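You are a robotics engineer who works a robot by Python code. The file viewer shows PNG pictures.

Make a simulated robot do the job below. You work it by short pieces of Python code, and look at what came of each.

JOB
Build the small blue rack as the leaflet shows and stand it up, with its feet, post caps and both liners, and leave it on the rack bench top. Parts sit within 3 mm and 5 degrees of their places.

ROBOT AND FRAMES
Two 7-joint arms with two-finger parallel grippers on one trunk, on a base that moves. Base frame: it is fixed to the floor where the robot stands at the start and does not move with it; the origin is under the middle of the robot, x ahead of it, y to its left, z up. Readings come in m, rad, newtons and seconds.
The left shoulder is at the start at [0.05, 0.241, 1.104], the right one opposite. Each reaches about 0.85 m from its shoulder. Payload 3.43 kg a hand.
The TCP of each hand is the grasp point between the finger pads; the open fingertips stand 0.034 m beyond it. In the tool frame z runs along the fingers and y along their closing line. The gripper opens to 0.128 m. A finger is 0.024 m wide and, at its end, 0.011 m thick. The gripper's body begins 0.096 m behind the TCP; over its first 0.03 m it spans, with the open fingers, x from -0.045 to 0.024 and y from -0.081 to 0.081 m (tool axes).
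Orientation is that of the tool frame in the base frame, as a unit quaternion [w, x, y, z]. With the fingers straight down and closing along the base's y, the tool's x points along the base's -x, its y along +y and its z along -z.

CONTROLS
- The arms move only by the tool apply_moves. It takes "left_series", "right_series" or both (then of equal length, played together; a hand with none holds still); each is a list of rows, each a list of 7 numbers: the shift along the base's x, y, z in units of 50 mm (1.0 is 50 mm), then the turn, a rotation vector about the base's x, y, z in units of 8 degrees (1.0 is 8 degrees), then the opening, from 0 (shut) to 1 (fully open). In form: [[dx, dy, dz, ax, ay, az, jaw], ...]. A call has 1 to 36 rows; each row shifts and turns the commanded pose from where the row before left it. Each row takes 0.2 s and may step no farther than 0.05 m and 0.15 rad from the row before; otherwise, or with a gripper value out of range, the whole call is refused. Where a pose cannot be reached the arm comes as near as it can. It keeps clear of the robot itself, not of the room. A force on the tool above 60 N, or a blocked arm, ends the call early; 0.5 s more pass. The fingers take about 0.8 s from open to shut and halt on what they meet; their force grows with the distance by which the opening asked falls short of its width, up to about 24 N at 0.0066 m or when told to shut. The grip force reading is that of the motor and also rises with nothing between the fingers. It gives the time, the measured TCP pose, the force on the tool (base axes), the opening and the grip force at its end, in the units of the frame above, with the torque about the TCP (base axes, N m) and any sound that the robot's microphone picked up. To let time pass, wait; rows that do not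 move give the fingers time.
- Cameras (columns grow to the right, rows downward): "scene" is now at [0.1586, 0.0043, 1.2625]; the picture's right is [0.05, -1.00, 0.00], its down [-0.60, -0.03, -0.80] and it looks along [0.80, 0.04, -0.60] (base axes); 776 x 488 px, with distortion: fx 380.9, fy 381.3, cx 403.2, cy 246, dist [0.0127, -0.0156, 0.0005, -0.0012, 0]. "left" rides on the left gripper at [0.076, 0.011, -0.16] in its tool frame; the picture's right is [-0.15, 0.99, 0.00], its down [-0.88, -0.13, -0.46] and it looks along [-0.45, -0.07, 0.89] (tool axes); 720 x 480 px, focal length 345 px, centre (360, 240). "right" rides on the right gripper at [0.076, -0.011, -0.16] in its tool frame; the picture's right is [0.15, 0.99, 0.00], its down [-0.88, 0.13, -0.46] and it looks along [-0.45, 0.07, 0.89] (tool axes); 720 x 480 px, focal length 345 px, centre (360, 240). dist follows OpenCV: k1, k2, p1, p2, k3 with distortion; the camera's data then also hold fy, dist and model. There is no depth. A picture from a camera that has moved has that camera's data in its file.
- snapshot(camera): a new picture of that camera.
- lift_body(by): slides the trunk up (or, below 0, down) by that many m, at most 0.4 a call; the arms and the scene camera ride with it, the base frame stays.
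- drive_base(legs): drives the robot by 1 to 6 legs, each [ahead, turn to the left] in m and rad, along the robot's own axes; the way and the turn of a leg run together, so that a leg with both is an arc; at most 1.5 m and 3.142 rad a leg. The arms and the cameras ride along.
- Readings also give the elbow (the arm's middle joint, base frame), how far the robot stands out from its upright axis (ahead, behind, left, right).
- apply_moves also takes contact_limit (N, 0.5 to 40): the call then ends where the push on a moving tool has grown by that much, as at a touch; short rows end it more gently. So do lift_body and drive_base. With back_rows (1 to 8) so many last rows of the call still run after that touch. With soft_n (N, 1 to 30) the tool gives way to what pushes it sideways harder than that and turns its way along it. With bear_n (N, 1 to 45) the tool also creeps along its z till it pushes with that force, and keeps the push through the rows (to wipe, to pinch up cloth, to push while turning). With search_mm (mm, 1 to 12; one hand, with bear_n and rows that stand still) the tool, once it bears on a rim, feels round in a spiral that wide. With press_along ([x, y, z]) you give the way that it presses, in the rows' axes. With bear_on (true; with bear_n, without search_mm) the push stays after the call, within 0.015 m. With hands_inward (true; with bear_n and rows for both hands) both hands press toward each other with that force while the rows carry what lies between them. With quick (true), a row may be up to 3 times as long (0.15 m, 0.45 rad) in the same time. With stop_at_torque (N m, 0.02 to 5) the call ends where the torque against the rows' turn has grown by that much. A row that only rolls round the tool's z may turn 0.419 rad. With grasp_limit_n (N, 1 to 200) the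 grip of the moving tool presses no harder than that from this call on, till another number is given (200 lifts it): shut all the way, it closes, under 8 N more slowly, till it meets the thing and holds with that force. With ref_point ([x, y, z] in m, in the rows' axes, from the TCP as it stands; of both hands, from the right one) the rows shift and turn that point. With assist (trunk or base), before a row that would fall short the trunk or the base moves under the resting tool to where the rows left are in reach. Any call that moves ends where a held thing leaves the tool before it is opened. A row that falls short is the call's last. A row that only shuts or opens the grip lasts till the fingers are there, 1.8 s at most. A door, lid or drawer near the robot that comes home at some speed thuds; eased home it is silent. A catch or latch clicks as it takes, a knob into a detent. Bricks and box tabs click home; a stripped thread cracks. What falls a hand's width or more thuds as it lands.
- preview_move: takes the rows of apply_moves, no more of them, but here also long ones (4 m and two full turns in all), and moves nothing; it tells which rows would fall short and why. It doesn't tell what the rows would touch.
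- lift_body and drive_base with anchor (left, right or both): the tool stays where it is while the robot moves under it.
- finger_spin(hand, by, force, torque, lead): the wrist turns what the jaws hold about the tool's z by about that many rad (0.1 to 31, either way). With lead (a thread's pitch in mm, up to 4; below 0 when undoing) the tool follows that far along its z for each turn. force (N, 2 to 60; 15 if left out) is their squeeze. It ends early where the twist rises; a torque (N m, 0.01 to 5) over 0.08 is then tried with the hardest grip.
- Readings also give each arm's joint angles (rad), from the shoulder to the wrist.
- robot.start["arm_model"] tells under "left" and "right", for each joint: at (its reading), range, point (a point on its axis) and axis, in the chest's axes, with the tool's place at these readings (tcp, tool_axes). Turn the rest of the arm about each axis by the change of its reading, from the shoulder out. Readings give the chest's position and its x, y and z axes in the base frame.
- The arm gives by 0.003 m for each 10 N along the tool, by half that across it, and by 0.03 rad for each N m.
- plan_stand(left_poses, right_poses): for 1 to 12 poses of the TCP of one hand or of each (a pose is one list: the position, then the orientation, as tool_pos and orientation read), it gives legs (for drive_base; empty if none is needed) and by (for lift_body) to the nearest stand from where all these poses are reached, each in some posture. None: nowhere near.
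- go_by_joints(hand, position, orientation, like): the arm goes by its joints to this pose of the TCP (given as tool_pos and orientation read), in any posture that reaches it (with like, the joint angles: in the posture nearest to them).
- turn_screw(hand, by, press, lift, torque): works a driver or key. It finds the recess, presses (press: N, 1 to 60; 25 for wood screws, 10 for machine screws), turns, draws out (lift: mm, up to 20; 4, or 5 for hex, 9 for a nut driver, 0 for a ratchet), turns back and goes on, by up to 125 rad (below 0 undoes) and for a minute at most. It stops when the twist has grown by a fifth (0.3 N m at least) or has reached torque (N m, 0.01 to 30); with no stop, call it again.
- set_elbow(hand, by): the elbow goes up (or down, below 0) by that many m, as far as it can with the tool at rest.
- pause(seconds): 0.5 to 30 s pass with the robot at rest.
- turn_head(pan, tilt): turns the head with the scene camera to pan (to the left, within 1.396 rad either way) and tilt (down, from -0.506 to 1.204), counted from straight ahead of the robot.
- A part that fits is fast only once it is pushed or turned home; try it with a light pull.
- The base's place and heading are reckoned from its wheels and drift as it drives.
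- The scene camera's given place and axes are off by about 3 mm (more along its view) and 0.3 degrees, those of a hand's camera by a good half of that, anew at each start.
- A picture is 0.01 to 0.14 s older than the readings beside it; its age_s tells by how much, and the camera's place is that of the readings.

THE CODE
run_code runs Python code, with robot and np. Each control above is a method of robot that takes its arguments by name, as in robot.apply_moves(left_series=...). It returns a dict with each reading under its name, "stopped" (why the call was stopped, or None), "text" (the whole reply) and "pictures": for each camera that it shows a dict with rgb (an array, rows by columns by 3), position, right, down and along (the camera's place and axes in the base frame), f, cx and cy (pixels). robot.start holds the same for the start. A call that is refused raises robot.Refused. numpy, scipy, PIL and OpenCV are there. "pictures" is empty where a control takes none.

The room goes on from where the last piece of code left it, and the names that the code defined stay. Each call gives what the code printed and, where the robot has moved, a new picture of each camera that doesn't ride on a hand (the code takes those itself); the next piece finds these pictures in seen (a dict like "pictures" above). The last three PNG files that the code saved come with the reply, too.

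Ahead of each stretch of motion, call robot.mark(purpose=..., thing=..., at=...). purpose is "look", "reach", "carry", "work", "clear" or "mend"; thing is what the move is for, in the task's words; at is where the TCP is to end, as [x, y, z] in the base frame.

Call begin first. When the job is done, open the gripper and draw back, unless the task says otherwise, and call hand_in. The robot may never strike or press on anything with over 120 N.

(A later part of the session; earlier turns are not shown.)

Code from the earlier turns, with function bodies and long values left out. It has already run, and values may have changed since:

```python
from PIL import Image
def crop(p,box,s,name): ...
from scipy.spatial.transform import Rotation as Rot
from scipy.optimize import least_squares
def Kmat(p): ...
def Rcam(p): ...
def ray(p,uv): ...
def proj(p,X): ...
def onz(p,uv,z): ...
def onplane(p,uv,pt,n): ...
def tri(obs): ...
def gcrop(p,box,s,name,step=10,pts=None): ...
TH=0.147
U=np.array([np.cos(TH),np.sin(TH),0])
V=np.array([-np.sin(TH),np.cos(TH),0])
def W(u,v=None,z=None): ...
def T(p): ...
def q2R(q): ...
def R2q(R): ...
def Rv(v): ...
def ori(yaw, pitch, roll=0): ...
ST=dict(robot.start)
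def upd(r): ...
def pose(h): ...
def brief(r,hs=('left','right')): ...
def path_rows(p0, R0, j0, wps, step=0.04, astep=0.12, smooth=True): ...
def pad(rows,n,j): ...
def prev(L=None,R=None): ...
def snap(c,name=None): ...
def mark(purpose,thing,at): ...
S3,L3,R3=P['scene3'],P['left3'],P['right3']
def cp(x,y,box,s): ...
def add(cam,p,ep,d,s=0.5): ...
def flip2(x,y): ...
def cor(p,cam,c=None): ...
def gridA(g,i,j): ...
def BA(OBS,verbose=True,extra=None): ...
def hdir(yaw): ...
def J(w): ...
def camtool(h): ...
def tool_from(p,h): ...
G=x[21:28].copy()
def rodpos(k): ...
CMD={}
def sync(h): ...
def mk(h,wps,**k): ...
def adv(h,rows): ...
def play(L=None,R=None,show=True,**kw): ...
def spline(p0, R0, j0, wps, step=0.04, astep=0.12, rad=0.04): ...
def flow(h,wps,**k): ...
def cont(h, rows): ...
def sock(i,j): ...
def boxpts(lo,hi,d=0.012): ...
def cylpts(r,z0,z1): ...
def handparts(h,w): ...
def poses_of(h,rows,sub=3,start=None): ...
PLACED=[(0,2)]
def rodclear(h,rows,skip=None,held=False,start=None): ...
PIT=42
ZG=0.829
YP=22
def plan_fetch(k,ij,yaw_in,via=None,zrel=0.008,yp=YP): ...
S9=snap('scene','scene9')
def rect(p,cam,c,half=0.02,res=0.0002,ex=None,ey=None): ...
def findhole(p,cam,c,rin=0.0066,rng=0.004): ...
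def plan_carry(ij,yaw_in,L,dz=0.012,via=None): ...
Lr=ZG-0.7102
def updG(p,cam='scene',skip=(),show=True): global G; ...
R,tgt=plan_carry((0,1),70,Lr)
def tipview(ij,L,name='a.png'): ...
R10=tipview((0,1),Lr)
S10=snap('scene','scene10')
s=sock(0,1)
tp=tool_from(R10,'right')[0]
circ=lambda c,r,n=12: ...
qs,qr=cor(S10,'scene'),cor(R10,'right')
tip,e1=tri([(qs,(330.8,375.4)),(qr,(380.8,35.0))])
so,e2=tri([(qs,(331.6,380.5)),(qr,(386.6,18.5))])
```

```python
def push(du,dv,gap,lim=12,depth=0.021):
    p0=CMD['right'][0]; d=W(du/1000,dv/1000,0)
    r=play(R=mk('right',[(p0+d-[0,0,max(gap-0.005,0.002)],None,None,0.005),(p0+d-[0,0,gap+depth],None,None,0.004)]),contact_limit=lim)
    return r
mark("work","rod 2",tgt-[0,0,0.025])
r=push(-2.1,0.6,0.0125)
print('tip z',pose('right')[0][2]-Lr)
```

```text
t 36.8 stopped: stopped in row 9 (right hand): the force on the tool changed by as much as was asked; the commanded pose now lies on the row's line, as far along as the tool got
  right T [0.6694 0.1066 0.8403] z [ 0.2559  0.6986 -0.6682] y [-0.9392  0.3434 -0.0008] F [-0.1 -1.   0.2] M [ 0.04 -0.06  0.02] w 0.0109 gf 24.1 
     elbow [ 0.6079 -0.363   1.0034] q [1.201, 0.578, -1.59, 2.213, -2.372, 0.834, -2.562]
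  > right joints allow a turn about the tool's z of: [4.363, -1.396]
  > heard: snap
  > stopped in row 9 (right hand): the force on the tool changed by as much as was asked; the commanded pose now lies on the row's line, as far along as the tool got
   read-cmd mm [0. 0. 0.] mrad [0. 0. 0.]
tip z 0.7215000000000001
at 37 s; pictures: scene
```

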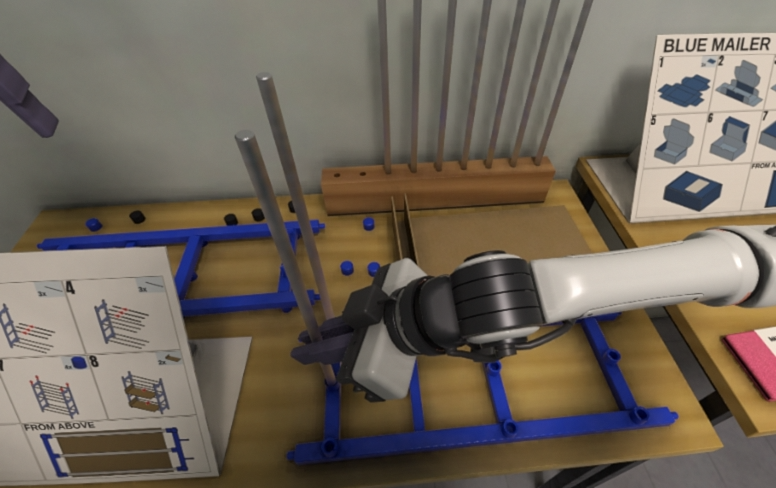

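```python
PLACED.append((0,1))
def plan_carry(ij,yaw_in,L,dz=0.012,via=None,side=0.095):
    p0,R0=CMD['right']; s=sock(*ij); st=T(s); Ri=ori(yaw_in,PIT)
    rows=mk('right',[(p0+[0,0,0.08],None,0,0.027)])
    tgt=s+[0,0,L+dz]
    vv=min(st[1]-side,T(p0)[1]-0.02)
    wp=[(p0+[0,0,0.115]-0.01*U,None,None)]+(via or [(W(0.85,vv,0.935),ori((yaw_in+YP)/2,PIT),None),(W(st[0]+0.0,st[1]-side,0.91),Ri,None)])+[(tgt+[0,0,0.008],Ri,None),(tgt,Ri,None)]
    rows+=spline(*cont('right',rows),wp,rad=0.02)
    return rows,tgt
def fetch(k,ij,yaw_in,**kw):
    clr,R,g=plan_fetch(k,ij,yaw_in,zrel=0,**kw)
    c=rodclear('right',R,start=cont('right',clr)); print(c)
    t=robot.preview_move(right_series=clr+R)['text']; print(t)
    assert min(v[0] for v in c.values())>0.006 and t.startswith('every')
    mark("clear",f"rod {k-1}",cont('right',clr)[0]); r=play(R=clr,show=False); assert not r['stopped']
    mark("reach",f"rod {k}",g); r=play(R=R); assert not r['stopped'] and 0.009<ST['right_gripper_width']<0.0125
    return r
def carry(k,ij,yaw_in,**kw):
    global Lr
    Lr=pose('right')[0][2]-0.7102+0.001
    updG(snap('scene'))
    R,tgt=plan_carry(ij,yaw_in,Lr,**kw)
    c=rodclear('right',R,held=True); print(c)
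    t=robot.preview_move(right_series=R)['text']; print(t)
    assert min(v[0] for v in c.values())>0.006 and t.startswith('every')
    mark("carry",f"rod {k}",tgt-[0,0,0.025]); r=play(R=R)
    return look2(ij)
def look2(ij):
    global QS,QR,BS,BR
    pr,ps=snap('right'),snap('scene'); s=sock(*ij); tp,Rt=tool_from(pr,'right'); QR,QS=cor(pr,'right'),cor(ps,'scene')
    tip=tp-[0,0,Lr]
    c=proj(QR,s); x0=int(c[0]-40); gcrop(pr,(x0,0,x0+80,80),8,'t1.png')
    c=proj(QS,s); x1,y1=int(c[0]-20),int(c[1]-24); gcrop(ps,(x1,y1,x1+40,y1+40),16,'t2.png')
    Image.fromarray(np.hstack([np.array(Image.open('t1.png')),np.array(Image.open('t2.png'))])).save('a.png')
    import os; os.remove('t1.png'); os.remove('t2.png')
    BR=(x0,0);BS=(x1,y1)
    def inv(uv,b,s,off=0): return ((uv[0]-b[0]+0.5)*s+off,(uv[1]-b[1]+0.5)*s)
    print('pred px: R tip',np.round(inv(proj(QR,tip),BR,8)),'R sock',np.round(inv(proj(QR,s),BR,8)),'S tip',np.round(inv(proj(QS,tip),BS,16,640)),'S sock',np.round(inv(proj(QS,s),BS,16,640)),'tcp-sock',(T(tp-s)*1000).round(1))
def offs(rt,rs,st=None,ss=None,ij=None):
    a,b=cp(*rt,BR,8),cp(*rs,BR,8)
    if st is not None:
        tip,e1=tri([(QR,a),(QS,cp(st[0]-640,st[1],BS,16))]); so,e2=tri([(QR,b),(QS,cp(ss[0]-640,ss[1],BS,16))]); print(e1,e2)
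    else:
        tp=pose('right')[0]; tip=onz(QR,a,tp[2]-Lr); so=onz(QR,b,0.735)
    d=T(tip-so)*1000; print('tip',T(tip),'sock',T(so),'diff',d.round(1)); return d
fetch(3,(0,1),70,via=[(W(0.67,0.0,0.85),None,None),(W(0.88,-0.05,0.85),ori(YP,PIT),None)])
carry(3,(0,0),75)
```

```text
{'fing': (np.float64(0.02), (0, 1)), 'body': (np.float64(0.087), (0, 2)), 'wrist': (np.float64(0.138), (0, 1)), 'cam': (np.float64(0.183), (0, 2))}
every row is in reach
t 42.5 stopped: None
  right T [ 1.0533 -0.0049  0.8279] z [ 0.6871  0.2782 -0.6711] y [-0.3738  0.9275  0.0019] F [-0.3  1.4 -0.2] M [ 0.01  0.02 -0.03] w 0.0107 gf 24.6 
     elbow [ 0.656  -0.2546  1.0241] q [1.302, 0.218, -1.45, 0.944, -2.215, 0.702, -2.594]
  > right joints allow a turn about the tool's z of: [6.109, -0.524]
   read-cmd mm [ 0.2 -1.3 -1.1] mrad [ 0.7  3.2 -0.9]
n 7 scores [0.38, 0.36, 0.28, 0.22, 0.38, 0.28, 0.27] shift mm/mrad [-0.6  1.   1. ] maxres 0.5
{'fing': (np.float64(0.048), (0, 1)), 'body': (np.float64(0.056), (0, 1)), 'wrist': (np.float64(0.117), (0, 1)), 'cam': (np.float64(0.161), (0, 1)), 'rod': (np.float64(0.07), (0, 1))}
right hand would fall short: row 15, 16 (row 15: joint 4 at its end (1 is at the shoulder); short by 0.01 m and 0.017 rad; another posture of the arm reaches the last pose; with assist the robot looks for a place from which the rows are in reach)
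Traceback (most recent call last):
  File "code30", line 48, in <module>
    carry(3,(0,0),75)
    ~~~~~^^^^^^^^^^^^
  File "code30", line 26, in carry
    assert min(v[0] for v in c.values())>0.006 and t.startswith('every')
           ^^^^^^^^^^^^^^^^^^^^^^^^^^^^^^^^^^^^^^^^^^^^^^^^^^^^^^^^^^^^^
AssertionError
at 43 s; pictures: scene
```

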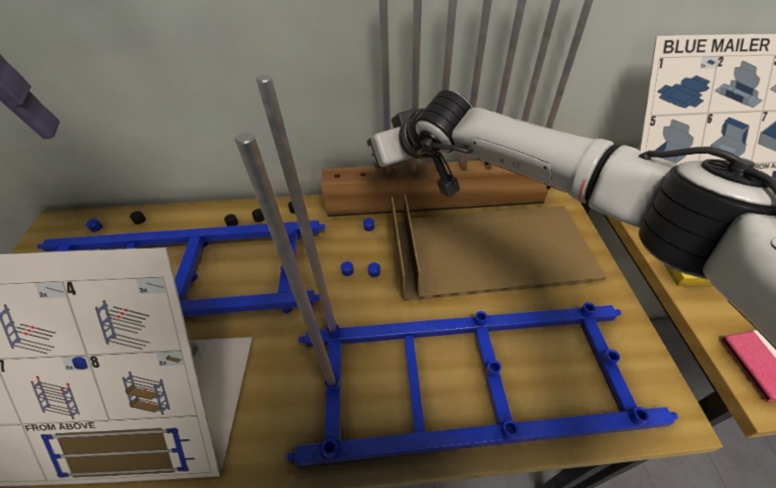

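```python
carry(3,(0,0),88,via=[(W(0.85,-0.02,0.935),ori(50,PIT),None),(W(0.63,0.0,0.90),ori(88,PIT),None)])
```

```text
n 7 scores [0.38, 0.36, 0.28, 0.22, 0.38, 0.28, 0.26] shift mm/mrad [-0.1  0.   0.4] maxres 0.4
{'fing': (np.float64(0.04), (0, 1)), 'body': (np.float64(0.038), (0, 1)), 'wrist': (np.float64(0.102), (0, 1)), 'cam': (np.float64(0.145), (0, 1)), 'rod': (np.float64(0.064), (0, 1))}
right hand would fall short: row 12, 13, 14 (row 12: joint 7 at its end (1 is at the shoulder); short by 0.023 m and 0.07 rad; another posture of the arm reaches the last pose; with assist the robot looks for a place from which the rows are in reach)
Traceback (most recent call last):
  File "code31", line 2, in <module>
    carry(3,(0,0),88,via=[(W(0.85,-0.02,0.935),ori(50,PIT),None),(W(0.63,0.0,0.90),ori(88,PIT),None)])
    ~~~~~^^^^^^^^^^^^^^^^^^^^^^^^^^^^^^^^^^^^^^^^^^^^^^^^^^^^^^^^^^^^^^^^^^^^^^^^^^^^^^^^^^^^^^^^^^^^^
  File "code30", line 26, in carry
    assert min(v[0] for v in c.values())>0.006 and t.startswith('every')
           ^^^^^^^^^^^^^^^^^^^^^^^^^^^^^^^^^^^^^^^^^^^^^^^^^^^^^^^^^^^^^
AssertionError
at 43 s; pictures: scene
```

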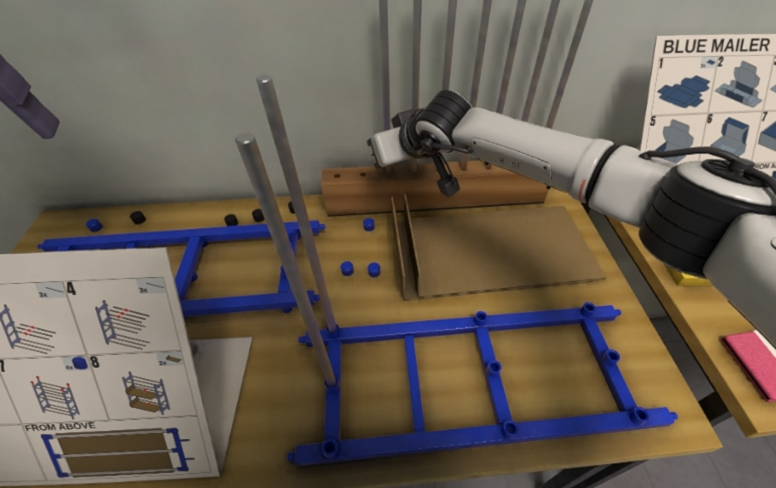

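```python
AM=robot.start['arm_model']
def chest(): return np.array(ST['chest position'],float),np.array(ST['chest axes'],float).T
def fk(h,q,ch=None,full=False):
    m=AM[h]; R=np.eye(3); t=np.zeros(3); pts=[];axs=[]
    for i in range(7):
        a=np.array(m['axis'][i]);a=a/np.linalg.norm(a); pt=np.array(m['point'][i])
        pts.append(R@pt+t); axs.append(R@a)
        Ri=Rv(a*(q[i]-m['at'][i])); t=R@(pt-Ri@pt)+t; R=R@Ri
    cp_,cR=chest() if ch is None else ch
    Rt=np.array(m['tool_axes']).T; u_,s_,vt=np.linalg.svd(Rt); Rt=u_@vt
    p=cR@(R@np.array(m['tcp'])+t)+cp_; Rr=cR@R@Rt
    if full: return p,Rr,np.array(pts)@cR.T+cp_,np.array(axs)@cR.T
    return p,Rr
print(ST['chest axes'])
for h in('left','right'):
    p,Rr,pts,_=fk(h,ST[h+'_joint angles'],full=True); print(T(p),T(pose(h)[0]),Rot.from_matrix(Rr@pose(h)[1].T).as_rotvec(),T(pts[3]),T(ST[h+'_elbow']))
def chestT(u,v,hd,z): return W(u,v,z),Rv([0,0,TH+np.radians(hd)])
def ik(h,p,R,q0,ch=None,w=0.02):
    lim=np.array(AM[h]['range']); q0=np.clip(np.array(q0,float),lim[:,0]+1e-3,lim[:,1]-1e-3)
    def f(q):
        a,B=fk(h,q,ch); return np.r_[(a-p)*10,Rot.from_matrix(B@R.T).as_rotvec()*2,w*(q-q0)]
    s=least_squares(f,q0,bounds=(lim[:,0],lim[:,1]),max_nfev=60)
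    return s.x,np.linalg.norm(s.fun[:3])/10,np.linalg.norm(s.fun[3:6])/2
for yaw,via in [(82,[(W(0.85,-0.02,0.935),ori(30,PIT),None),(W(0.68,0.0,0.91),ori(62,PIT),None),(W(0.61,0.04,0.885),ori(82,PIT),None)]),(75,[(W(0.85,-0.02,0.935),ori(30,PIT),None),(W(0.68,0.0,0.90),ori(62,PIT),None),(W(0.60,0.06,0.875),ori(75,PIT),None)])]:
    R,tgt=plan_carry((0,0),yaw,Lr,via=via); print(rodclear('right',R,held=True)); prev(R=R+path_rows(*cont('right',R),[(tgt-[0,0,0.03],None,None),(tgt-[0,0,0.03]-0.05*hdir(yaw),None,None)]))
```

```text
[[0.9887, 0.1496, 0.0], [-0.1496, 0.9887, 0.0], [0.0, 0.0, 1.0]]
[0.8245 0.3979 1.0709] [0.8248 0.3979 1.0707] [-0.001   0.0011  0.0002] [0.5127 0.5283 1.1966] [0.5118 0.5232 1.1935]
[ 1.0525 -0.0035  0.8285] [ 1.0533 -0.0049  0.8279] [ 0.0001  0.0017 -0.002 ] [ 0.6549 -0.2523  1.0233] [ 0.656  -0.2546  1.0241]
{'fing': (np.float64(0.039), (0, 1)), 'body': (np.float64(0.046), (0, 1)), 'wrist': (np.float64(0.109), (0, 1)), 'cam': (np.float64(0.153), (0, 1)), 'rod': (np.float64(0.065), (0, 1))}
22 rows: every row is in reach
{'fing': (np.float64(0.034), (0, 1)), 'body': (np.float64(0.056), (0, 1)), 'wrist': (np.float64(0.117), (0, 1)), 'cam': (np.float64(0.161), (0, 1)), 'rod': (np.float64(0.064), (0, 1))}
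21 rows: right hand would fall short: row 21 (row 21: joint 4 at its end (1 is at the shoulder); short by 0.009 m and 0.0 rad; the last pose is in reach with the trunk moved by 0.05 m; with assist the robot looks for a place from which the rows are in reach)
at 43 s; pictures: scene
```

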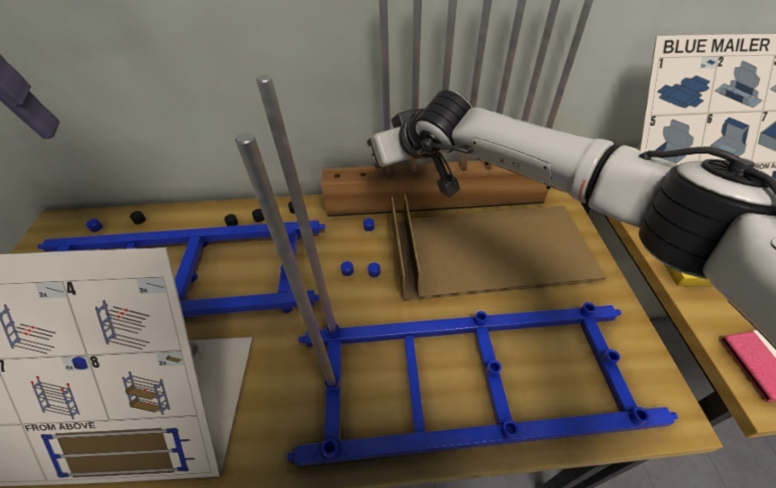

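```python
carry(3,(0,0),82,via=[(W(0.85,-0.02,0.935),ori(30,PIT),None),(W(0.68,0.0,0.91),ori(62,PIT),None),(W(0.61,0.04,0.885),ori(82,PIT),None)])
```

```text
n 7 scores [0.39, 0.35, 0.28, 0.22, 0.38, 0.28, 0.27] shift mm/mrad [ 0.1 -0.  -0.4] maxres 0.5
{'fing': (np.float64(0.04), (0, 1)), 'body': (np.float64(0.046), (0, 1)), 'wrist': (np.float64(0.109), (0, 1)), 'cam': (np.float64(0.153), (0, 1)), 'rod': (np.float64(0.065), (0, 1))}
every row is in reach
t 46.8 stopped: None
  right T [0.5857 0.1055 0.8657] z [ 0.1019  0.7329 -0.6727] y [-0.9907  0.1364 -0.0014] F [ 0.5 -0.8  0.2] M [-0.01 -0.03 -0.01] w 0.0107 gf 24.2 
     elbow [ 0.609  -0.3621  1.0051] q [1.208, 0.595, -1.578, 2.402, -2.281, 0.881, -2.662]
  > right joints allow a turn about the tool's z of: [4.887, -1.222]
   read-cmd mm [-1.2 -0.6  0.4] mrad [-4.9 -0.7  2.8]
pred px: R tip [343. 324.] R sock [332. 166.] S tip [926. 388.] S sock [968. 402.] tcp-sock [ -2.1   1.2 132. ]
at 47 s; pictures: scene, a.png
```

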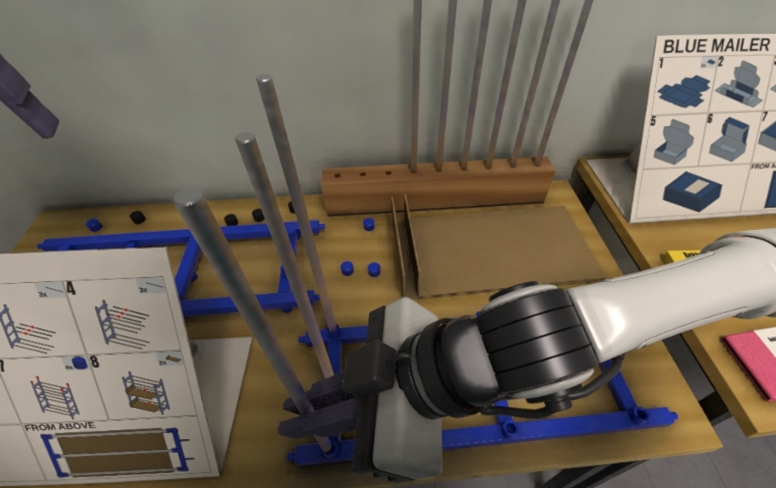

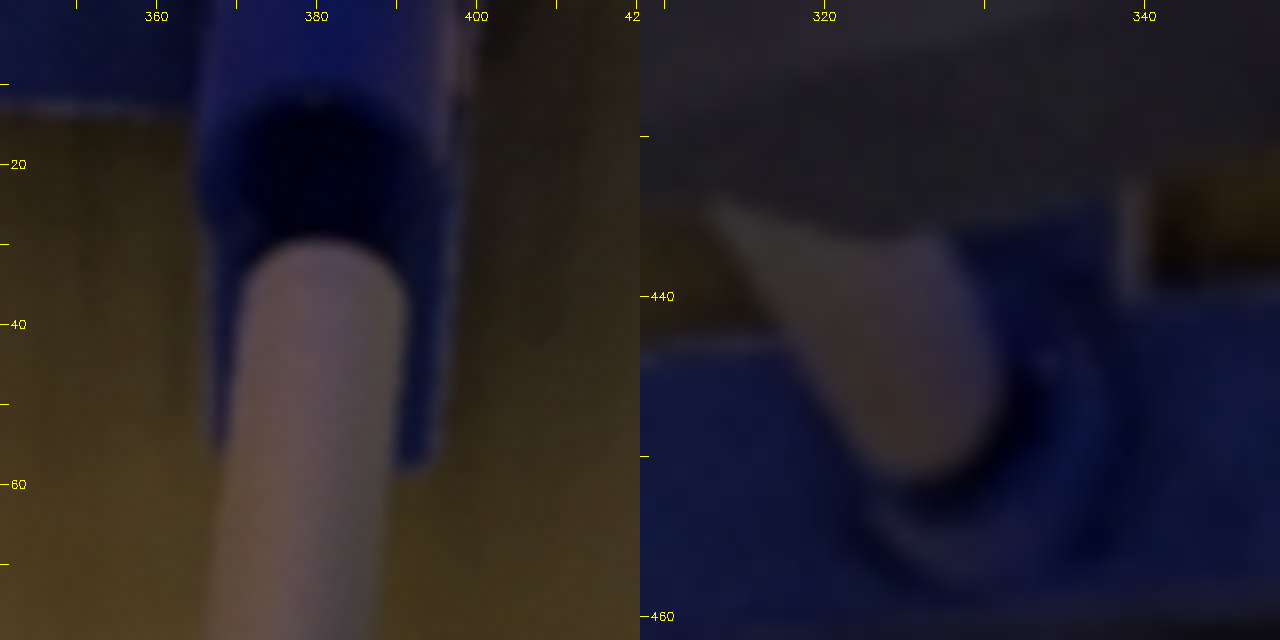

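```python
d=offs((324,307),(323,172),(918,392),(958,418))
assert np.abs(d[:2]).max()<4
mark("work","rod 3",CMD['right'][0]-[0,0,0.025])
r=push(-d[0],-d[1],d[2]/1000)
print('tip z',pose('right')[0][2]-Lr)
```

```text
[array([ 0.9, -0.3]), array([-0.1, -0.5])] [array([ 1.2, -0.5]), array([-0.1, -0.7])]
tip [0.5859 0.1085 0.745 ] sock [0.5869 0.1072 0.7335] diff [-1.   1.3 11.4]
t 49.3 stopped: stopped in row 9 (right hand): the force on the tool changed by as much as was asked; the commanded pose now lies on the row's line, as far along as the tool got
  right T [0.5858 0.1037 0.8405] z [ 0.1004  0.7361 -0.6694] y [-0.9909  0.1345 -0.0007] F [0.6 0.3 0.3] M [-0.01 -0.01 -0.01] w 0.0107 gf 23.6 
     elbow [ 0.5999 -0.3646  0.99  ] q [1.15, 0.609, -1.618, 2.37, -2.347, 0.838, -2.691]
  > right joints allow a turn about the tool's z of: [4.712, -1.222]
  > heard: snap
  > stopped in row 9 (right hand): the force on the tool changed by as much as was asked; the commanded pose now lies on the row's line, as far along as the tool got
   read-cmd mm [0. 0. 0.] mrad [0. 0. 0.]
tip z 0.7218000000000001
at 49 s; pictures: scene
```

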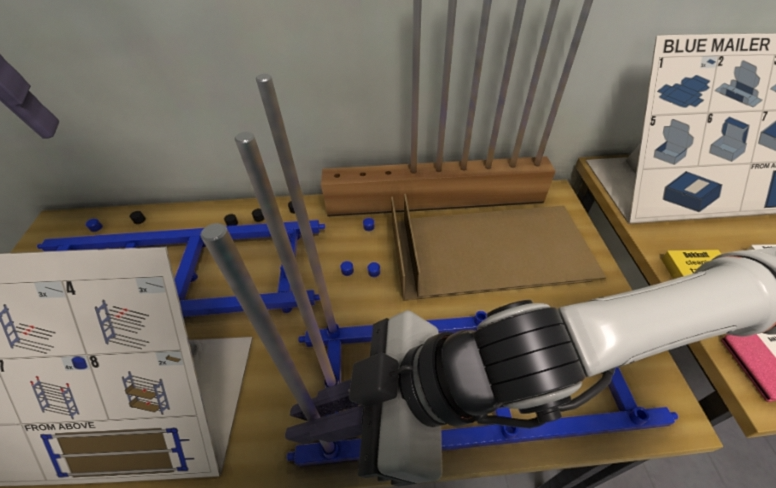

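```python
PLACED.append((0,0))
fetch(4,(0,0),82,via=[(W(0.62,0.0,0.845),ori(75,PIT),None),(W(0.72,-0.05,0.85),ori(45,PIT),None),(W(0.88,-0.09,0.85),ori(YP,PIT),None)])
carry(4,(1,2),50,via=[(W(0.82,-0.12,0.92),ori(45,PIT),None)])
```

```text
{'fing': (np.float64(0.022), (0, 0)), 'body': (np.float64(0.096), (0, 0)), 'wrist': (np.float64(0.141), (0, 0)), 'cam': (np.float64(0.196), (0, 0))}
every row is in reach
t 55.2 stopped: None
  right T [ 1.0527 -0.052   0.8304] z [ 0.6888  0.2776 -0.6697] y [-0.3719  0.9283  0.0022] F [ 0.1 -0.5  0.9] M [-0.01 -0.02 -0.01] w 0.0109 gf 24.3 
     elbow [ 0.6462 -0.2905  1.0206] q [1.283, 0.339, -1.415, 1.019, -2.171, 0.691, -2.676]
  > right joints allow a turn about the tool's z of: [6.283, -0.524]
   read-cmd mm [0.3 1.5 1.4] mrad [ 1.7  1.5 -2.9]
n 6 scores [0.35, 0.29, 0.22, 0.39, 0.25, 0.26] shift mm/mrad [-0.3 -0.7  0.4] maxres 0.6
{'fing': (np.float64(0.187), (0, 2)), 'body': (np.float64(0.164), (0, 2)), 'wrist': (np.float64(0.2), (0, 2)), 'cam': (np.float64(0.236), (0, 2)), 'rod': (np.float64(0.217), (0, 2))}
every row is in reach
t 58.3 stopped: None
  right T [ 0.7489 -0.1273  0.8676] z [ 0.4774  0.5657 -0.6724] y [-0.7619  0.6477  0.004 ] F [-0.3 -0.5 -0.7] M [-0.    0.04  0.01] w 0.0109 gf 25.1 
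     elbow [ 0.4573 -0.4981  1.0626] q [1.147, 1.293, -1.396, 2.276, -1.957, 0.642, -2.937]
  > right joints allow a turn about the tool's z of: [6.283, 0.0]
   read-cmd mm [ 0.4 -2.  -0.2] mrad [-0.8  5.9 -6.4]
pred px: R tip [302. 297.] R sock [331. 184.] S tip [1016.  323.] S sock [977. 394.] tcp-sock [  0.2  -1.9 133.6]
at 58 s; pictures: scene, a.png
```

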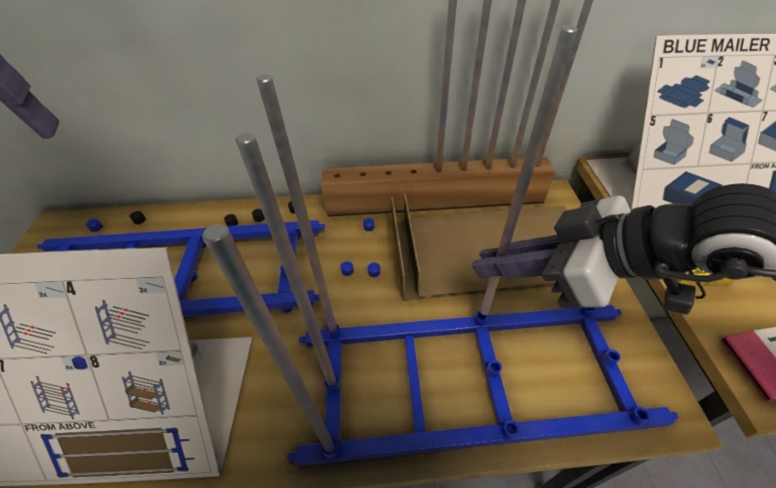

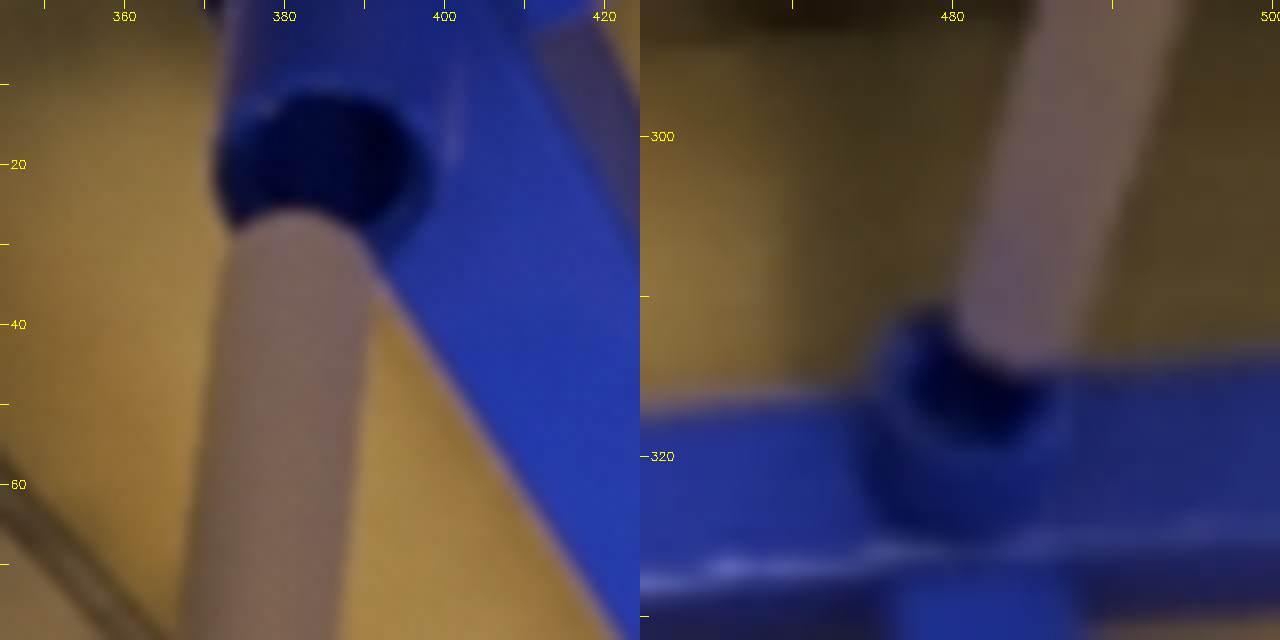

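```python
d=offs((297,277),(326,166),(1019,315),(976,384))
assert np.abs(d[:2]).max()<4
p0=CMD['right'][0]; prev(R=mk('right',[(p0-[0,0,0.035],None,None,0.01)]))
mark("work","rod 4",CMD['right'][0]-[0,0,0.025])
r=push(-d[0],-d[1],d[2]/1000)
print('tip z',pose('right')[0][2]-Lr)
```

```text
[array([-0.8,  0.8]), array([0.1, 0.4])] [array([-0.9,  0.9]), array([0.1, 0.5])]
tip [ 0.7494 -0.1279  0.746 ] sock [ 0.7495 -0.1257  0.7334] diff [-0.1 -2.2 12.6]
4 rows: every row is in reach
t 60.9 stopped: stopped in row 9 (right hand): the force on the tool changed by as much as was asked; the commanded pose now lies on the row's line, as far along as the tool got
  right T [ 0.7514 -0.1238  0.8423] z [ 0.4794  0.5677 -0.6693] y [-0.7636  0.6457  0.0008] F [-0.7 -0.4 -0.6] M [ 0.1  -0.18  0.05] w 0.0109 gf 23.9 
     elbow [ 0.4607 -0.4987  1.0492] q [1.079, 1.258, -1.419, 2.243, -2.065, 0.59, -2.904]
  > right joints allow a turn about the tool's z of: [6.283, -0.175]
  > heard: snap
  > stopped in row 9 (right hand): the force on the tool changed by as much as was asked; the commanded pose now lies on the row's line, as far along as the tool got
   read-cmd mm [0. 0. 0.] mrad [0. 0. 0.]
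tip z 0.7211000000000001
at 61 s; pictures: scene
```

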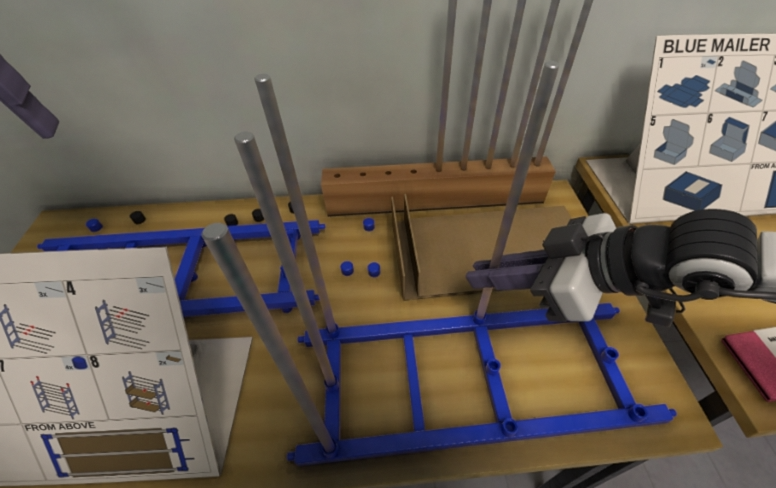

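```python
PLACED.append((1,2))
def seg_pts(a,b,n=12): return np.linspace(a,b,n)
def armclear(h,q,w=0.028,ch=None,src=()):
    p,R,pts,_=fk(h,q,ch,full=True); out={}
    rods=[(sock(*ij),1.12,ij) for ij in PLACED]+[(W(*rodpos(k),0.79),1.107,k) for k in src]
    parts={n:(Pp@R.T+p,0) for n,Pp in handparts(h,w).items()}
    parts['fore']=(seg_pts(pts[3],pts[5]),0.045); parts['upper']=(seg_pts(pts[1],pts[3]),0.06)
    for n,(Xw,rad) in parts.items():
        for c,top,nm in rods:
            d=(np.sqrt(np.sum((Xw[:,:2]-c[:2])**2,axis=1)+np.maximum(0,Xw[:,2]-top)**2)).min()-0.006-rad
            if d<out.get(n,(9,))[0]: out[n]=(round(float(d),3),nm)
    out['minz']=(round(float(min((Xw[:,2]-rad).min() for Xw,rad in parts.values())),3),)
    return out,p
def merge(ds):
    o={}
    for d in ds:
        for k,v in d.items():
            if v[0]<o.get(k,(9,))[0]: o[k]=v
    return o
q=np.array(ST['right_joint angles'])
pa=W(0.80,-0.27,0.87); Ra=ori(22,PIT)
qa,e1,e2=ik('right',pa,Ra,q); print(qa,e1,e2)
pb=W(*rodpos(5),0.85)-0.10*hdir(YP)
qb,e1,e2=ik('right',pb,ori(YP,PIT),[1.28,0.45,-1.4,1.4,0.97,-0.7,0.45]); print(qb,e1,e2)
ds=[]
for t in np.linspace(0,1,21):
    d,p=armclear('right',qa+t*(qb-qa),src=range(5,10)); ds.append(d); 
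    if round(t*20)%4==0: print(T(p))
print(merge(ds))
```

```text
[ 1.1082  1.4883 -1.3597  2.1828 -2.1684  0.6203 -2.5694] 8.619634554353856e-06 0.00012019607458525095
[ 1.2189  0.7931 -1.3742  1.6263  0.8686 -0.7912  0.6316] 1.1117549114459968e-05 7.706033018468046e-05
[ 0.8  -0.27  0.87]
[ 0.8188 -0.1697  0.9117]
[ 0.8721 -0.1338  0.9781]
[ 0.9421 -0.1511  0.9964]
[ 0.9842 -0.169   0.9401]
[ 0.959  -0.1409  0.85  ]
{'fing': (0.019, 6), 'body': (0.009, (1, 2)), 'wrist': (0.038, (1, 2)), 'cam': (0.047, (1, 2)), 'fore': (0.043, (1, 2)), 'upper': (0.26, (1, 2)), 'minz': (0.818,)}
at 61 s; pictures: none, as the robot has not moved
```

```python
for A_,ya,B_,yb in [((0.76,-0.31,0.87),30,(0.90,-0.24,0.86),22),((0.74,-0.29,0.87),45,(0.90,-0.26,0.86),22),((0.75,-0.30,0.87),45,(0.91,-0.25,0.86),30)]:
    pa=W(A_); Ra=ori(ya,PIT); qa,e1,e2=ik('right',pa,Ra,q); 
    pb=W(B_); Rb=ori(yb,PIT); qb,e3,e4=ik('right',pb,Rb,[1.2,1.0,-1.4,1.8,0.97,-0.7,0.45]); print(qa,qb,round(e1,4),round(e2,4),round(e3,4))
    ds=[];ps=[]
    for t in np.linspace(0,1,21):
        d,p=armclear('right',qa+t*(qb-qa),src=range(5,10)); ds.append(d); ps.append(T(p))
    print(merge(ds),np.array(ps)[::5])
```

```text
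[-0.2156  2.0642 -0.3959  2.1571 -2.0148 -0.0452 -2.5917] [ 1.195   1.1501 -1.3764  1.8407  1.0241 -0.6852  0.4913] 0.0001 0.0011 0.0
{'fing': (0.094, 9), 'body': (0.072, (1, 2)), 'wrist': (0.109, (1, 2)), 'cam': (0.149, (1, 2)), 'fore': (0.13, (1, 2)), 'upper': (0.319, (1, 2)), 'minz': (0.825,)} [[ 0.7599 -0.31    0.87  ]
 [ 0.8153 -0.3526  0.9307]
 [ 0.8623 -0.3974  0.9394]
 [ 0.8978 -0.3667  0.8913]
 [ 0.9    -0.24    0.86  ]]
[-0.3355  2.2046 -0.3981  2.0948 -2.4255 -0.3482 -2.3008] [ 1.1979  1.1871 -1.3809  1.817   1.0951 -0.6525  0.4103] 0.0001 0.0006 0.0
{'fing': (0.099, 9), 'body': (0.091, (1, 2)), 'wrist': (0.129, (1, 2)), 'cam': (0.169, (1, 2)), 'fore': (0.15, (1, 2)), 'upper': (0.32, (0, 0)), 'minz': (0.817,)} [[ 0.7399 -0.29    0.87  ]
 [ 0.8184 -0.3814  0.96  ]
 [ 0.8533 -0.4687  0.9575]
 [ 0.8858 -0.4307  0.8832]
 [ 0.9    -0.26    0.86  ]]
[-0.3731  2.2162 -0.3781  2.0402 -2.442  -0.3891 -2.2701] [ 1.1918  1.1479 -1.3515  1.7143  1.352  -0.6298  0.0646] 0.0001 0.0006 0.0
{'fing': (0.09, 9), 'body': (0.098, (1, 2)), 'wrist': (0.139, (1, 2)), 'cam': (0.18, (1, 2)), 'fore': (0.162, (1, 2)), 'upper': (0.319, (1, 2)), 'minz': (0.801,)} [[ 0.7499 -0.3     0.87  ]
 [ 0.8315 -0.4138  0.9671]
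 [ 0.8558 -0.5136  0.9486]
 [ 0.888  -0.454   0.8603]
 [ 0.91   -0.25    0.86  ]]
at 61 s; pictures: none, as the robot has not moved
```

```python
p1=CMD['right'][0]
clr=mk('right',[(None,None,J(0.028)),(p1-0.05*hdir(50),None,None,0.025)])
R=spline(*cont('right',clr),[(W(0.735,-0.23,0.85),None,None),(W(0.80,-0.29,0.86),ori(22,PIT),None)],rad=0.02)
print(rodclear('right',R,start=cont('right',clr))); r=prev(R=clr+R)
if r['text'].startswith('every'):
    mark("clear","rod 4",W(0.80,-0.29,0.86)); r=play(R=clr+R)
    qa=np.array(ST['right_joint angles'])
    pb=W(0.91,-0.23,0.86); Rb=ori(22,PIT); qb,e3,e4=ik('right',pb,Rb,[1.2,1.0,-1.4,1.8,0.97,-0.7,0.45]); print(qb)
    ds=[];ps=[]
    for t in np.linspace(0,1,21):
        d,p=armclear('right',qa+t*(qb-qa),src=range(5,10)); ds.append(d); ps.append(T(p))
    print(merge(ds),np.array(ps)[::5])
```

```text
{'fing': (np.float64(0.016), (1, 2)), 'body': (np.float64(0.09), (1, 2)), 'wrist': (np.float64(0.135), (1, 2)), 'cam': (np.float64(0.19), (1, 2))}
9 rows: right hand would fall short: row 4, 5 (row 4: joint 7 at its end (1 is at the shoulder); short by 0.035 m and 0.0 rad; another posture of the arm reaches the last pose; with assist the robot looks for a place from which the rows are in reach)
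at 61 s; pictures: scene
```

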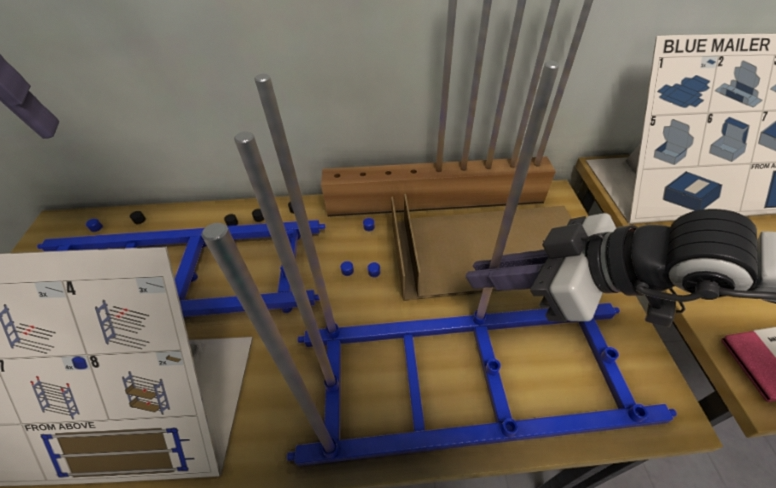

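```python
clr=mk('right',[(None,None,J(0.030)),(p1-0.05*hdir(48),ori(44,PIT),None,0.025)])
R=spline(*cont('right',clr),[(W(0.73,-0.22,0.85),ori(25,PIT),None),(W(0.80,-0.28,0.86),ori(10,PIT),None)],rad=0.02)
print(rodclear('right',R,start=cont('right',clr))); r=prev(R=clr+R)
if r['text'].startswith('every'):
    mark("clear","rod 4",W(0.80,-0.28,0.86)); r=play(R=clr+R)
    qa=np.array(ST['right_joint angles'])
    pb=W(0.91,-0.23,0.86); Rb=ori(22,PIT); qb,e3,e4=ik('right',pb,Rb,[1.2,1.0,-1.4,1.8,0.97,-0.7,0.45]); print(qb)
    ds=[];ps=[]
    for t in np.linspace(0,1,21):
        d,p=armclear('right',qa+t*(qb-qa),src=range(5,10)); ds.append(d); ps.append(T(p))
    print(merge(ds),np.array(ps)[::5])
```

```text
{'fing': (np.float64(0.011), (1, 2)), 'body': (np.float64(0.066), (1, 2)), 'wrist': (np.float64(0.13), (1, 2)), 'cam': (np.float64(0.182), (1, 2))}
9 rows: every row is in reach
t 63.5 stopped: None
  right T [ 0.8005 -0.2809  0.8595] z [ 0.7325  0.1296 -0.6683] y [-0.172   0.9851  0.0025] F [0. 0. 0.] M [ 0.04 -0.04  0.02] w 0.0299 gf 0.0 
     elbow [ 0.411  -0.5121  1.075 ] q [0.995, 1.445, -1.285, 2.241, -2.475, 0.782, -2.169]
  > right joints allow a turn about the tool's z of: [5.236, -0.873]
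   read-cmd mm [ 0.5 -0.9 -0.5] mrad [ 2.6 -0.7 -1.6]
[ 1.2013  1.1042 -1.3739  1.8091  1.0122 -0.7005  0.5017]
{'fing': (0.011, (1, 2)), 'body': (0.015, (1, 2)), 'wrist': (0.091, (1, 2)), 'cam': (0.069, (1, 2)), 'fore': (0.12, (1, 2)), 'upper': (0.314, (1, 2)), 'minz': (0.811,)} [[ 0.8    -0.2794  0.8592]
 [ 0.7876 -0.1573  0.8898]
 [ 0.8533 -0.1425  0.978 ]
 [ 0.93   -0.2114  0.9643]
 [ 0.91   -0.23    0.86  ]]
at 64 s; pictures: scene
```

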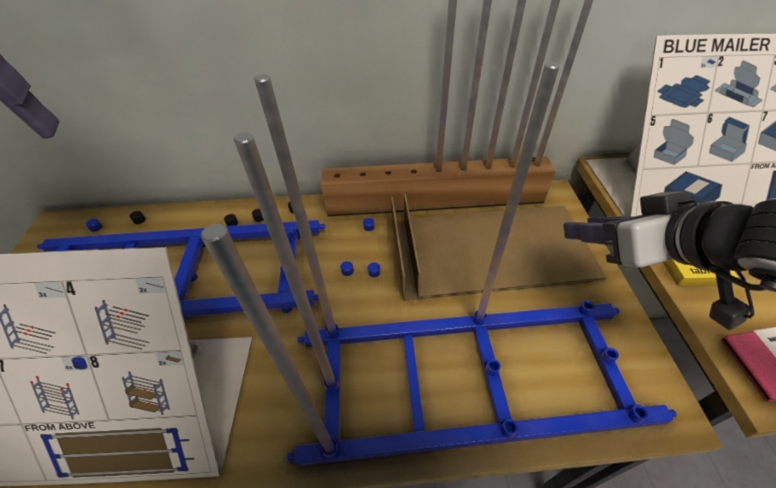

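```python
def jpath(h,qa,qb,n=15,**k):
    ds=[];ps=[]
    for t in np.linspace(0,1,n):
        d,p=armclear(h,qa+t*(qb-qa),**k); ds.append(d); ps.append(T(p))
    return merge(ds),np.array(ps)
for B_,yb,pt in [((0.92,-0.33,0.88),22,42),((0.93,-0.36,0.90),22,30),((0.92,-0.38,0.90),30,42),((0.92,-0.33,0.90),30,25),((0.90,-0.40,0.90),35,30)]:
    pb=W(B_); Rb=ori(yb,pt); qb,e3,e4=ik('right',pb,Rb,[1.1,1.4,-1.35,1.8,1.0,-0.6,0.45],w=0.1)
    m,ps=jpath('right',qa,qb,src=range(5,10)); print(B_,yb,pt,qb.round(2),round(e3,4),m,ps[::4].round(2).tolist())
```

```text
(0.92, -0.33, 0.88) 22 42 [ 1.17  1.23 -1.27  1.64  1.41 -0.66  0.03] 0.0005 {'fing': (0.046, (1, 2)), 'body': (0.056, (1, 2)), 'wrist': (0.125, (1, 2)), 'cam': (0.09, (1, 2)), 'fore': (0.17, (1, 2)), 'upper': (0.32, (0, 0)), 'minz': (0.811,)} [[0.8, -0.28, 0.86], [0.81, -0.18, 0.91], [0.91, -0.24, 1.0], [0.95, -0.34, 0.93]]
(0.93, -0.36, 0.9) 22 30 [ 1.05  1.3  -1.2   1.61  1.6  -0.41 -0.2 ] 0.0011 {'fing': (0.045, (1, 2)), 'body': (0.062, (1, 2)), 'wrist': (0.132, (1, 2)), 'cam': (0.099, (1, 2)), 'fore': (0.17, (1, 2)), 'upper': (0.32, (0, 0)), 'minz': (0.806,)} [[0.8, -0.28, 0.86], [0.79, -0.19, 0.89], [0.89, -0.24, 0.98], [0.94, -0.36, 0.94]]
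(0.92, -0.38, 0.9) 30 42 [ 1.09  1.24 -1.08  1.43  1.78 -0.82 -0.5 ] 0.0008 {'fing': (0.06, 9), 'body': (0.061, (1, 2)), 'wrist': (0.131, (1, 2)), 'cam': (0.098, (1, 2)), 'fore': (0.17, (1, 2)), 'upper': (0.32, (0, 0)), 'minz': (0.813,)} [[0.8, -0.28, 0.86], [0.83, -0.2, 0.93], [0.95, -0.32, 1.02], [0.95, -0.43, 0.92]]
(0.92, -0.33, 0.9) 30 25 [ 0.79  1.28 -0.93  1.62  1.87 -0.41 -0.58] 0.0016 {'fing': (0.035, (1, 2)), 'body': (0.061, (1, 2)), 'wrist': (0.131, (1, 2)), 'cam': (0.1, (1, 2)), 'fore': (0.17, (1, 2)), 'upper': (0.32, (0, 0)), 'minz': (0.805,)} [[0.8, -0.28, 0.86], [0.79, -0.18, 0.9], [0.89, -0.24, 0.98], [0.93, -0.34, 0.93]]
(0.9, -0.4, 0.9) 35 30 [ 0.73  1.3  -0.76  1.4   2.16 -0.73 -0.96] 0.0012 {'fing': (0.072, (1, 2)), 'body': (0.065, (1, 2)), 'wrist': (0.135, (1, 2)), 'cam': (0.109, (1, 2)), 'fore': (0.17, (1, 2)), 'upper': (0.32, (0, 0)), 'minz': (0.809,)} [[0.8, -0.28, 0.86], [0.82, -0.2, 0.92], [0.94, -0.35, 0.99], [0.92, -0.44, 0.89]]
at 64 s; pictures: none, as the robot has not moved
```

```python
pb=W(0.92,-0.35,0.885); Rb=ori(25,42); qb,e3,e4=ik('right',pb,Rb,[1.1,1.4,-1.35,1.8,1.0,-0.6,0.45],w=0.1)
print(qb,jpath('right',qa,qb,src=range(5,10))[0])
print(T(onz(cor(S3,'scene'),(631,222),0.70)))
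mark("reach","rod 5",W(*rodpos(5),ZG))
r=upd(robot.go_by_joints(hand='right',position=pb.tolist(),orientation=R2q(Rb),like=qb.tolist())); brief(r,['right'])
CMD['right']=(pb,Rb)
```

```text
[ 1.1388  1.2441 -1.2059  1.5675  1.5761 -0.6954 -0.1946] {'fing': (0.056, 9), 'body': (0.058, (1, 2)), 'wrist': (0.129, (1, 2)), 'cam': (0.095, (1, 2)), 'fore': (0.17, (1, 2)), 'upper': (0.32, (0, 0)), 'minz': (0.811,)}
[ 0.9531 -0.4914  0.7   ]
t 69.1 stopped: None
  right T [ 0.9203 -0.3492  0.8848] z [ 0.6765  0.3124 -0.6669] y [-0.421   0.9071 -0.0021] F [ 0.1 -0.2  0.3] M [-0.    0.04  0.02] w 0.0299 gf 0.0 
     elbow [ 0.4711 -0.4935  1.054 ] q [1.087, 1.237, -1.143, 1.564, 1.573, -0.707, -0.209]
at 69 s; pictures: scene
```

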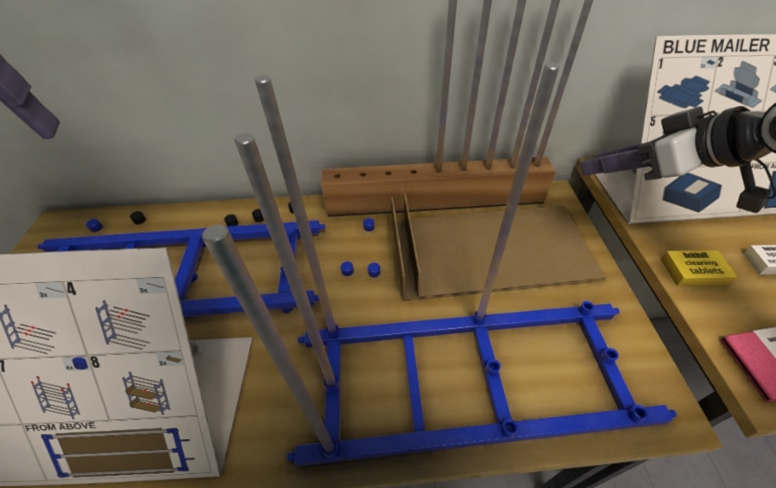

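```python
findhole.__defaults__=(0.0066,0.0065)
updG(snap('scene')); updG(snap('scene'))
g=W(*rodpos(5),ZG); Rp=ori(YP,PIT)
R=flow('right',[(g-0.07*hdir(YP)-0.04*V,Rp,J(0.028)),(g-0.065*hdir(YP),Rp,None)],rad=0.02)
R+=path_rows(*cont('right',R),[(g,None,None,0.025),(None,None,0.0)])
print(rodclear('right',R)); r=prev(R=R); assert r['text'].startswith('every')
r=play(R=R); assert 0.009<ST['right_gripper_width']<0.0125
carry(5,(1,1),75,via=[(W(0.86,-0.20,0.93),ori(45,PIT),None),(W(0.69,-0.225,0.90),ori(75,PIT),None)])
```

```text
n 5 scores [0.34, 0.26, 0.41, 0.25, 0.26] shift mm/mrad [1.9 1.3 7.8] maxres 0.5
n 5 scores [0.34, 0.26, 0.4, 0.25, 0.26] shift mm/mrad [ 0.  -0.   0.2] maxres 0.5
{'fing': (np.float64(0.148), (1, 2)), 'body': (np.float64(0.072), (1, 2)), 'wrist': (np.float64(0.04), (1, 2)), 'cam': (np.float64(0.075), (1, 2))}
11 rows: every row is in reach
t 72.2 stopped: None
  right T [ 1.0503 -0.1022  0.8316] z [ 0.6905  0.28   -0.6669] y [-0.3769  0.9263 -0.0014] F [ 0.6 -0.5 -0.7] M [-0.03 -0.03 -0.04] w 0.0107 gf 24.4 
     elbow [ 0.6273 -0.3224  1.0021] q [1.185, 0.442, -1.23, 1.086, 0.958, -0.735, 0.307]
  > right joints allow a turn about the tool's z of: [3.491, -3.665]
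   read-cmd mm [-1.4  1.2  2.6] mrad [-0.2 -3.2  2.5]
n 5 scores [0.35, 0.26, 0.42, 0.24, 0.27] shift mm/mrad [-0.3 -0.  -0.1] maxres 0.5
{'fing': (np.float64(0.044), (1, 2)), 'body': (np.float64(0.042), (1, 2)), 'wrist': (np.float64(0.059), (1, 2)), 'cam': (np.float64(0.09), (1, 2)), 'rod': (np.float64(0.068), (1, 2))}
every row is in reach
t 76.2 stopped: None
  right T [ 0.6682 -0.124   0.8715] z [ 0.191   0.717  -0.6704] y [-0.9666  0.2562 -0.0013] F [ 0.2 -0.  -0.1] M [-0.01 -0.01 -0.01] w 0.0106 gf 23.6 
     elbow [ 0.4171 -0.5085  1.0648] q [0.902, 1.408, -1.147, 2.295, 1.815, -0.73, -0.668]
  > right joints allow a turn about the tool's z of: [3.665, -2.269]
   read-cmd mm [-0.1 -0.6  2.5] mrad [-1.9 -0.8  2.7]
pred px: R tip [312. 278.] R sock [325. 119.] S tip [1007.  331.] S sock [978. 399.] tcp-sock [ -0.4   0.2 137.2]
at 76 s; pictures: scene, a.png
```

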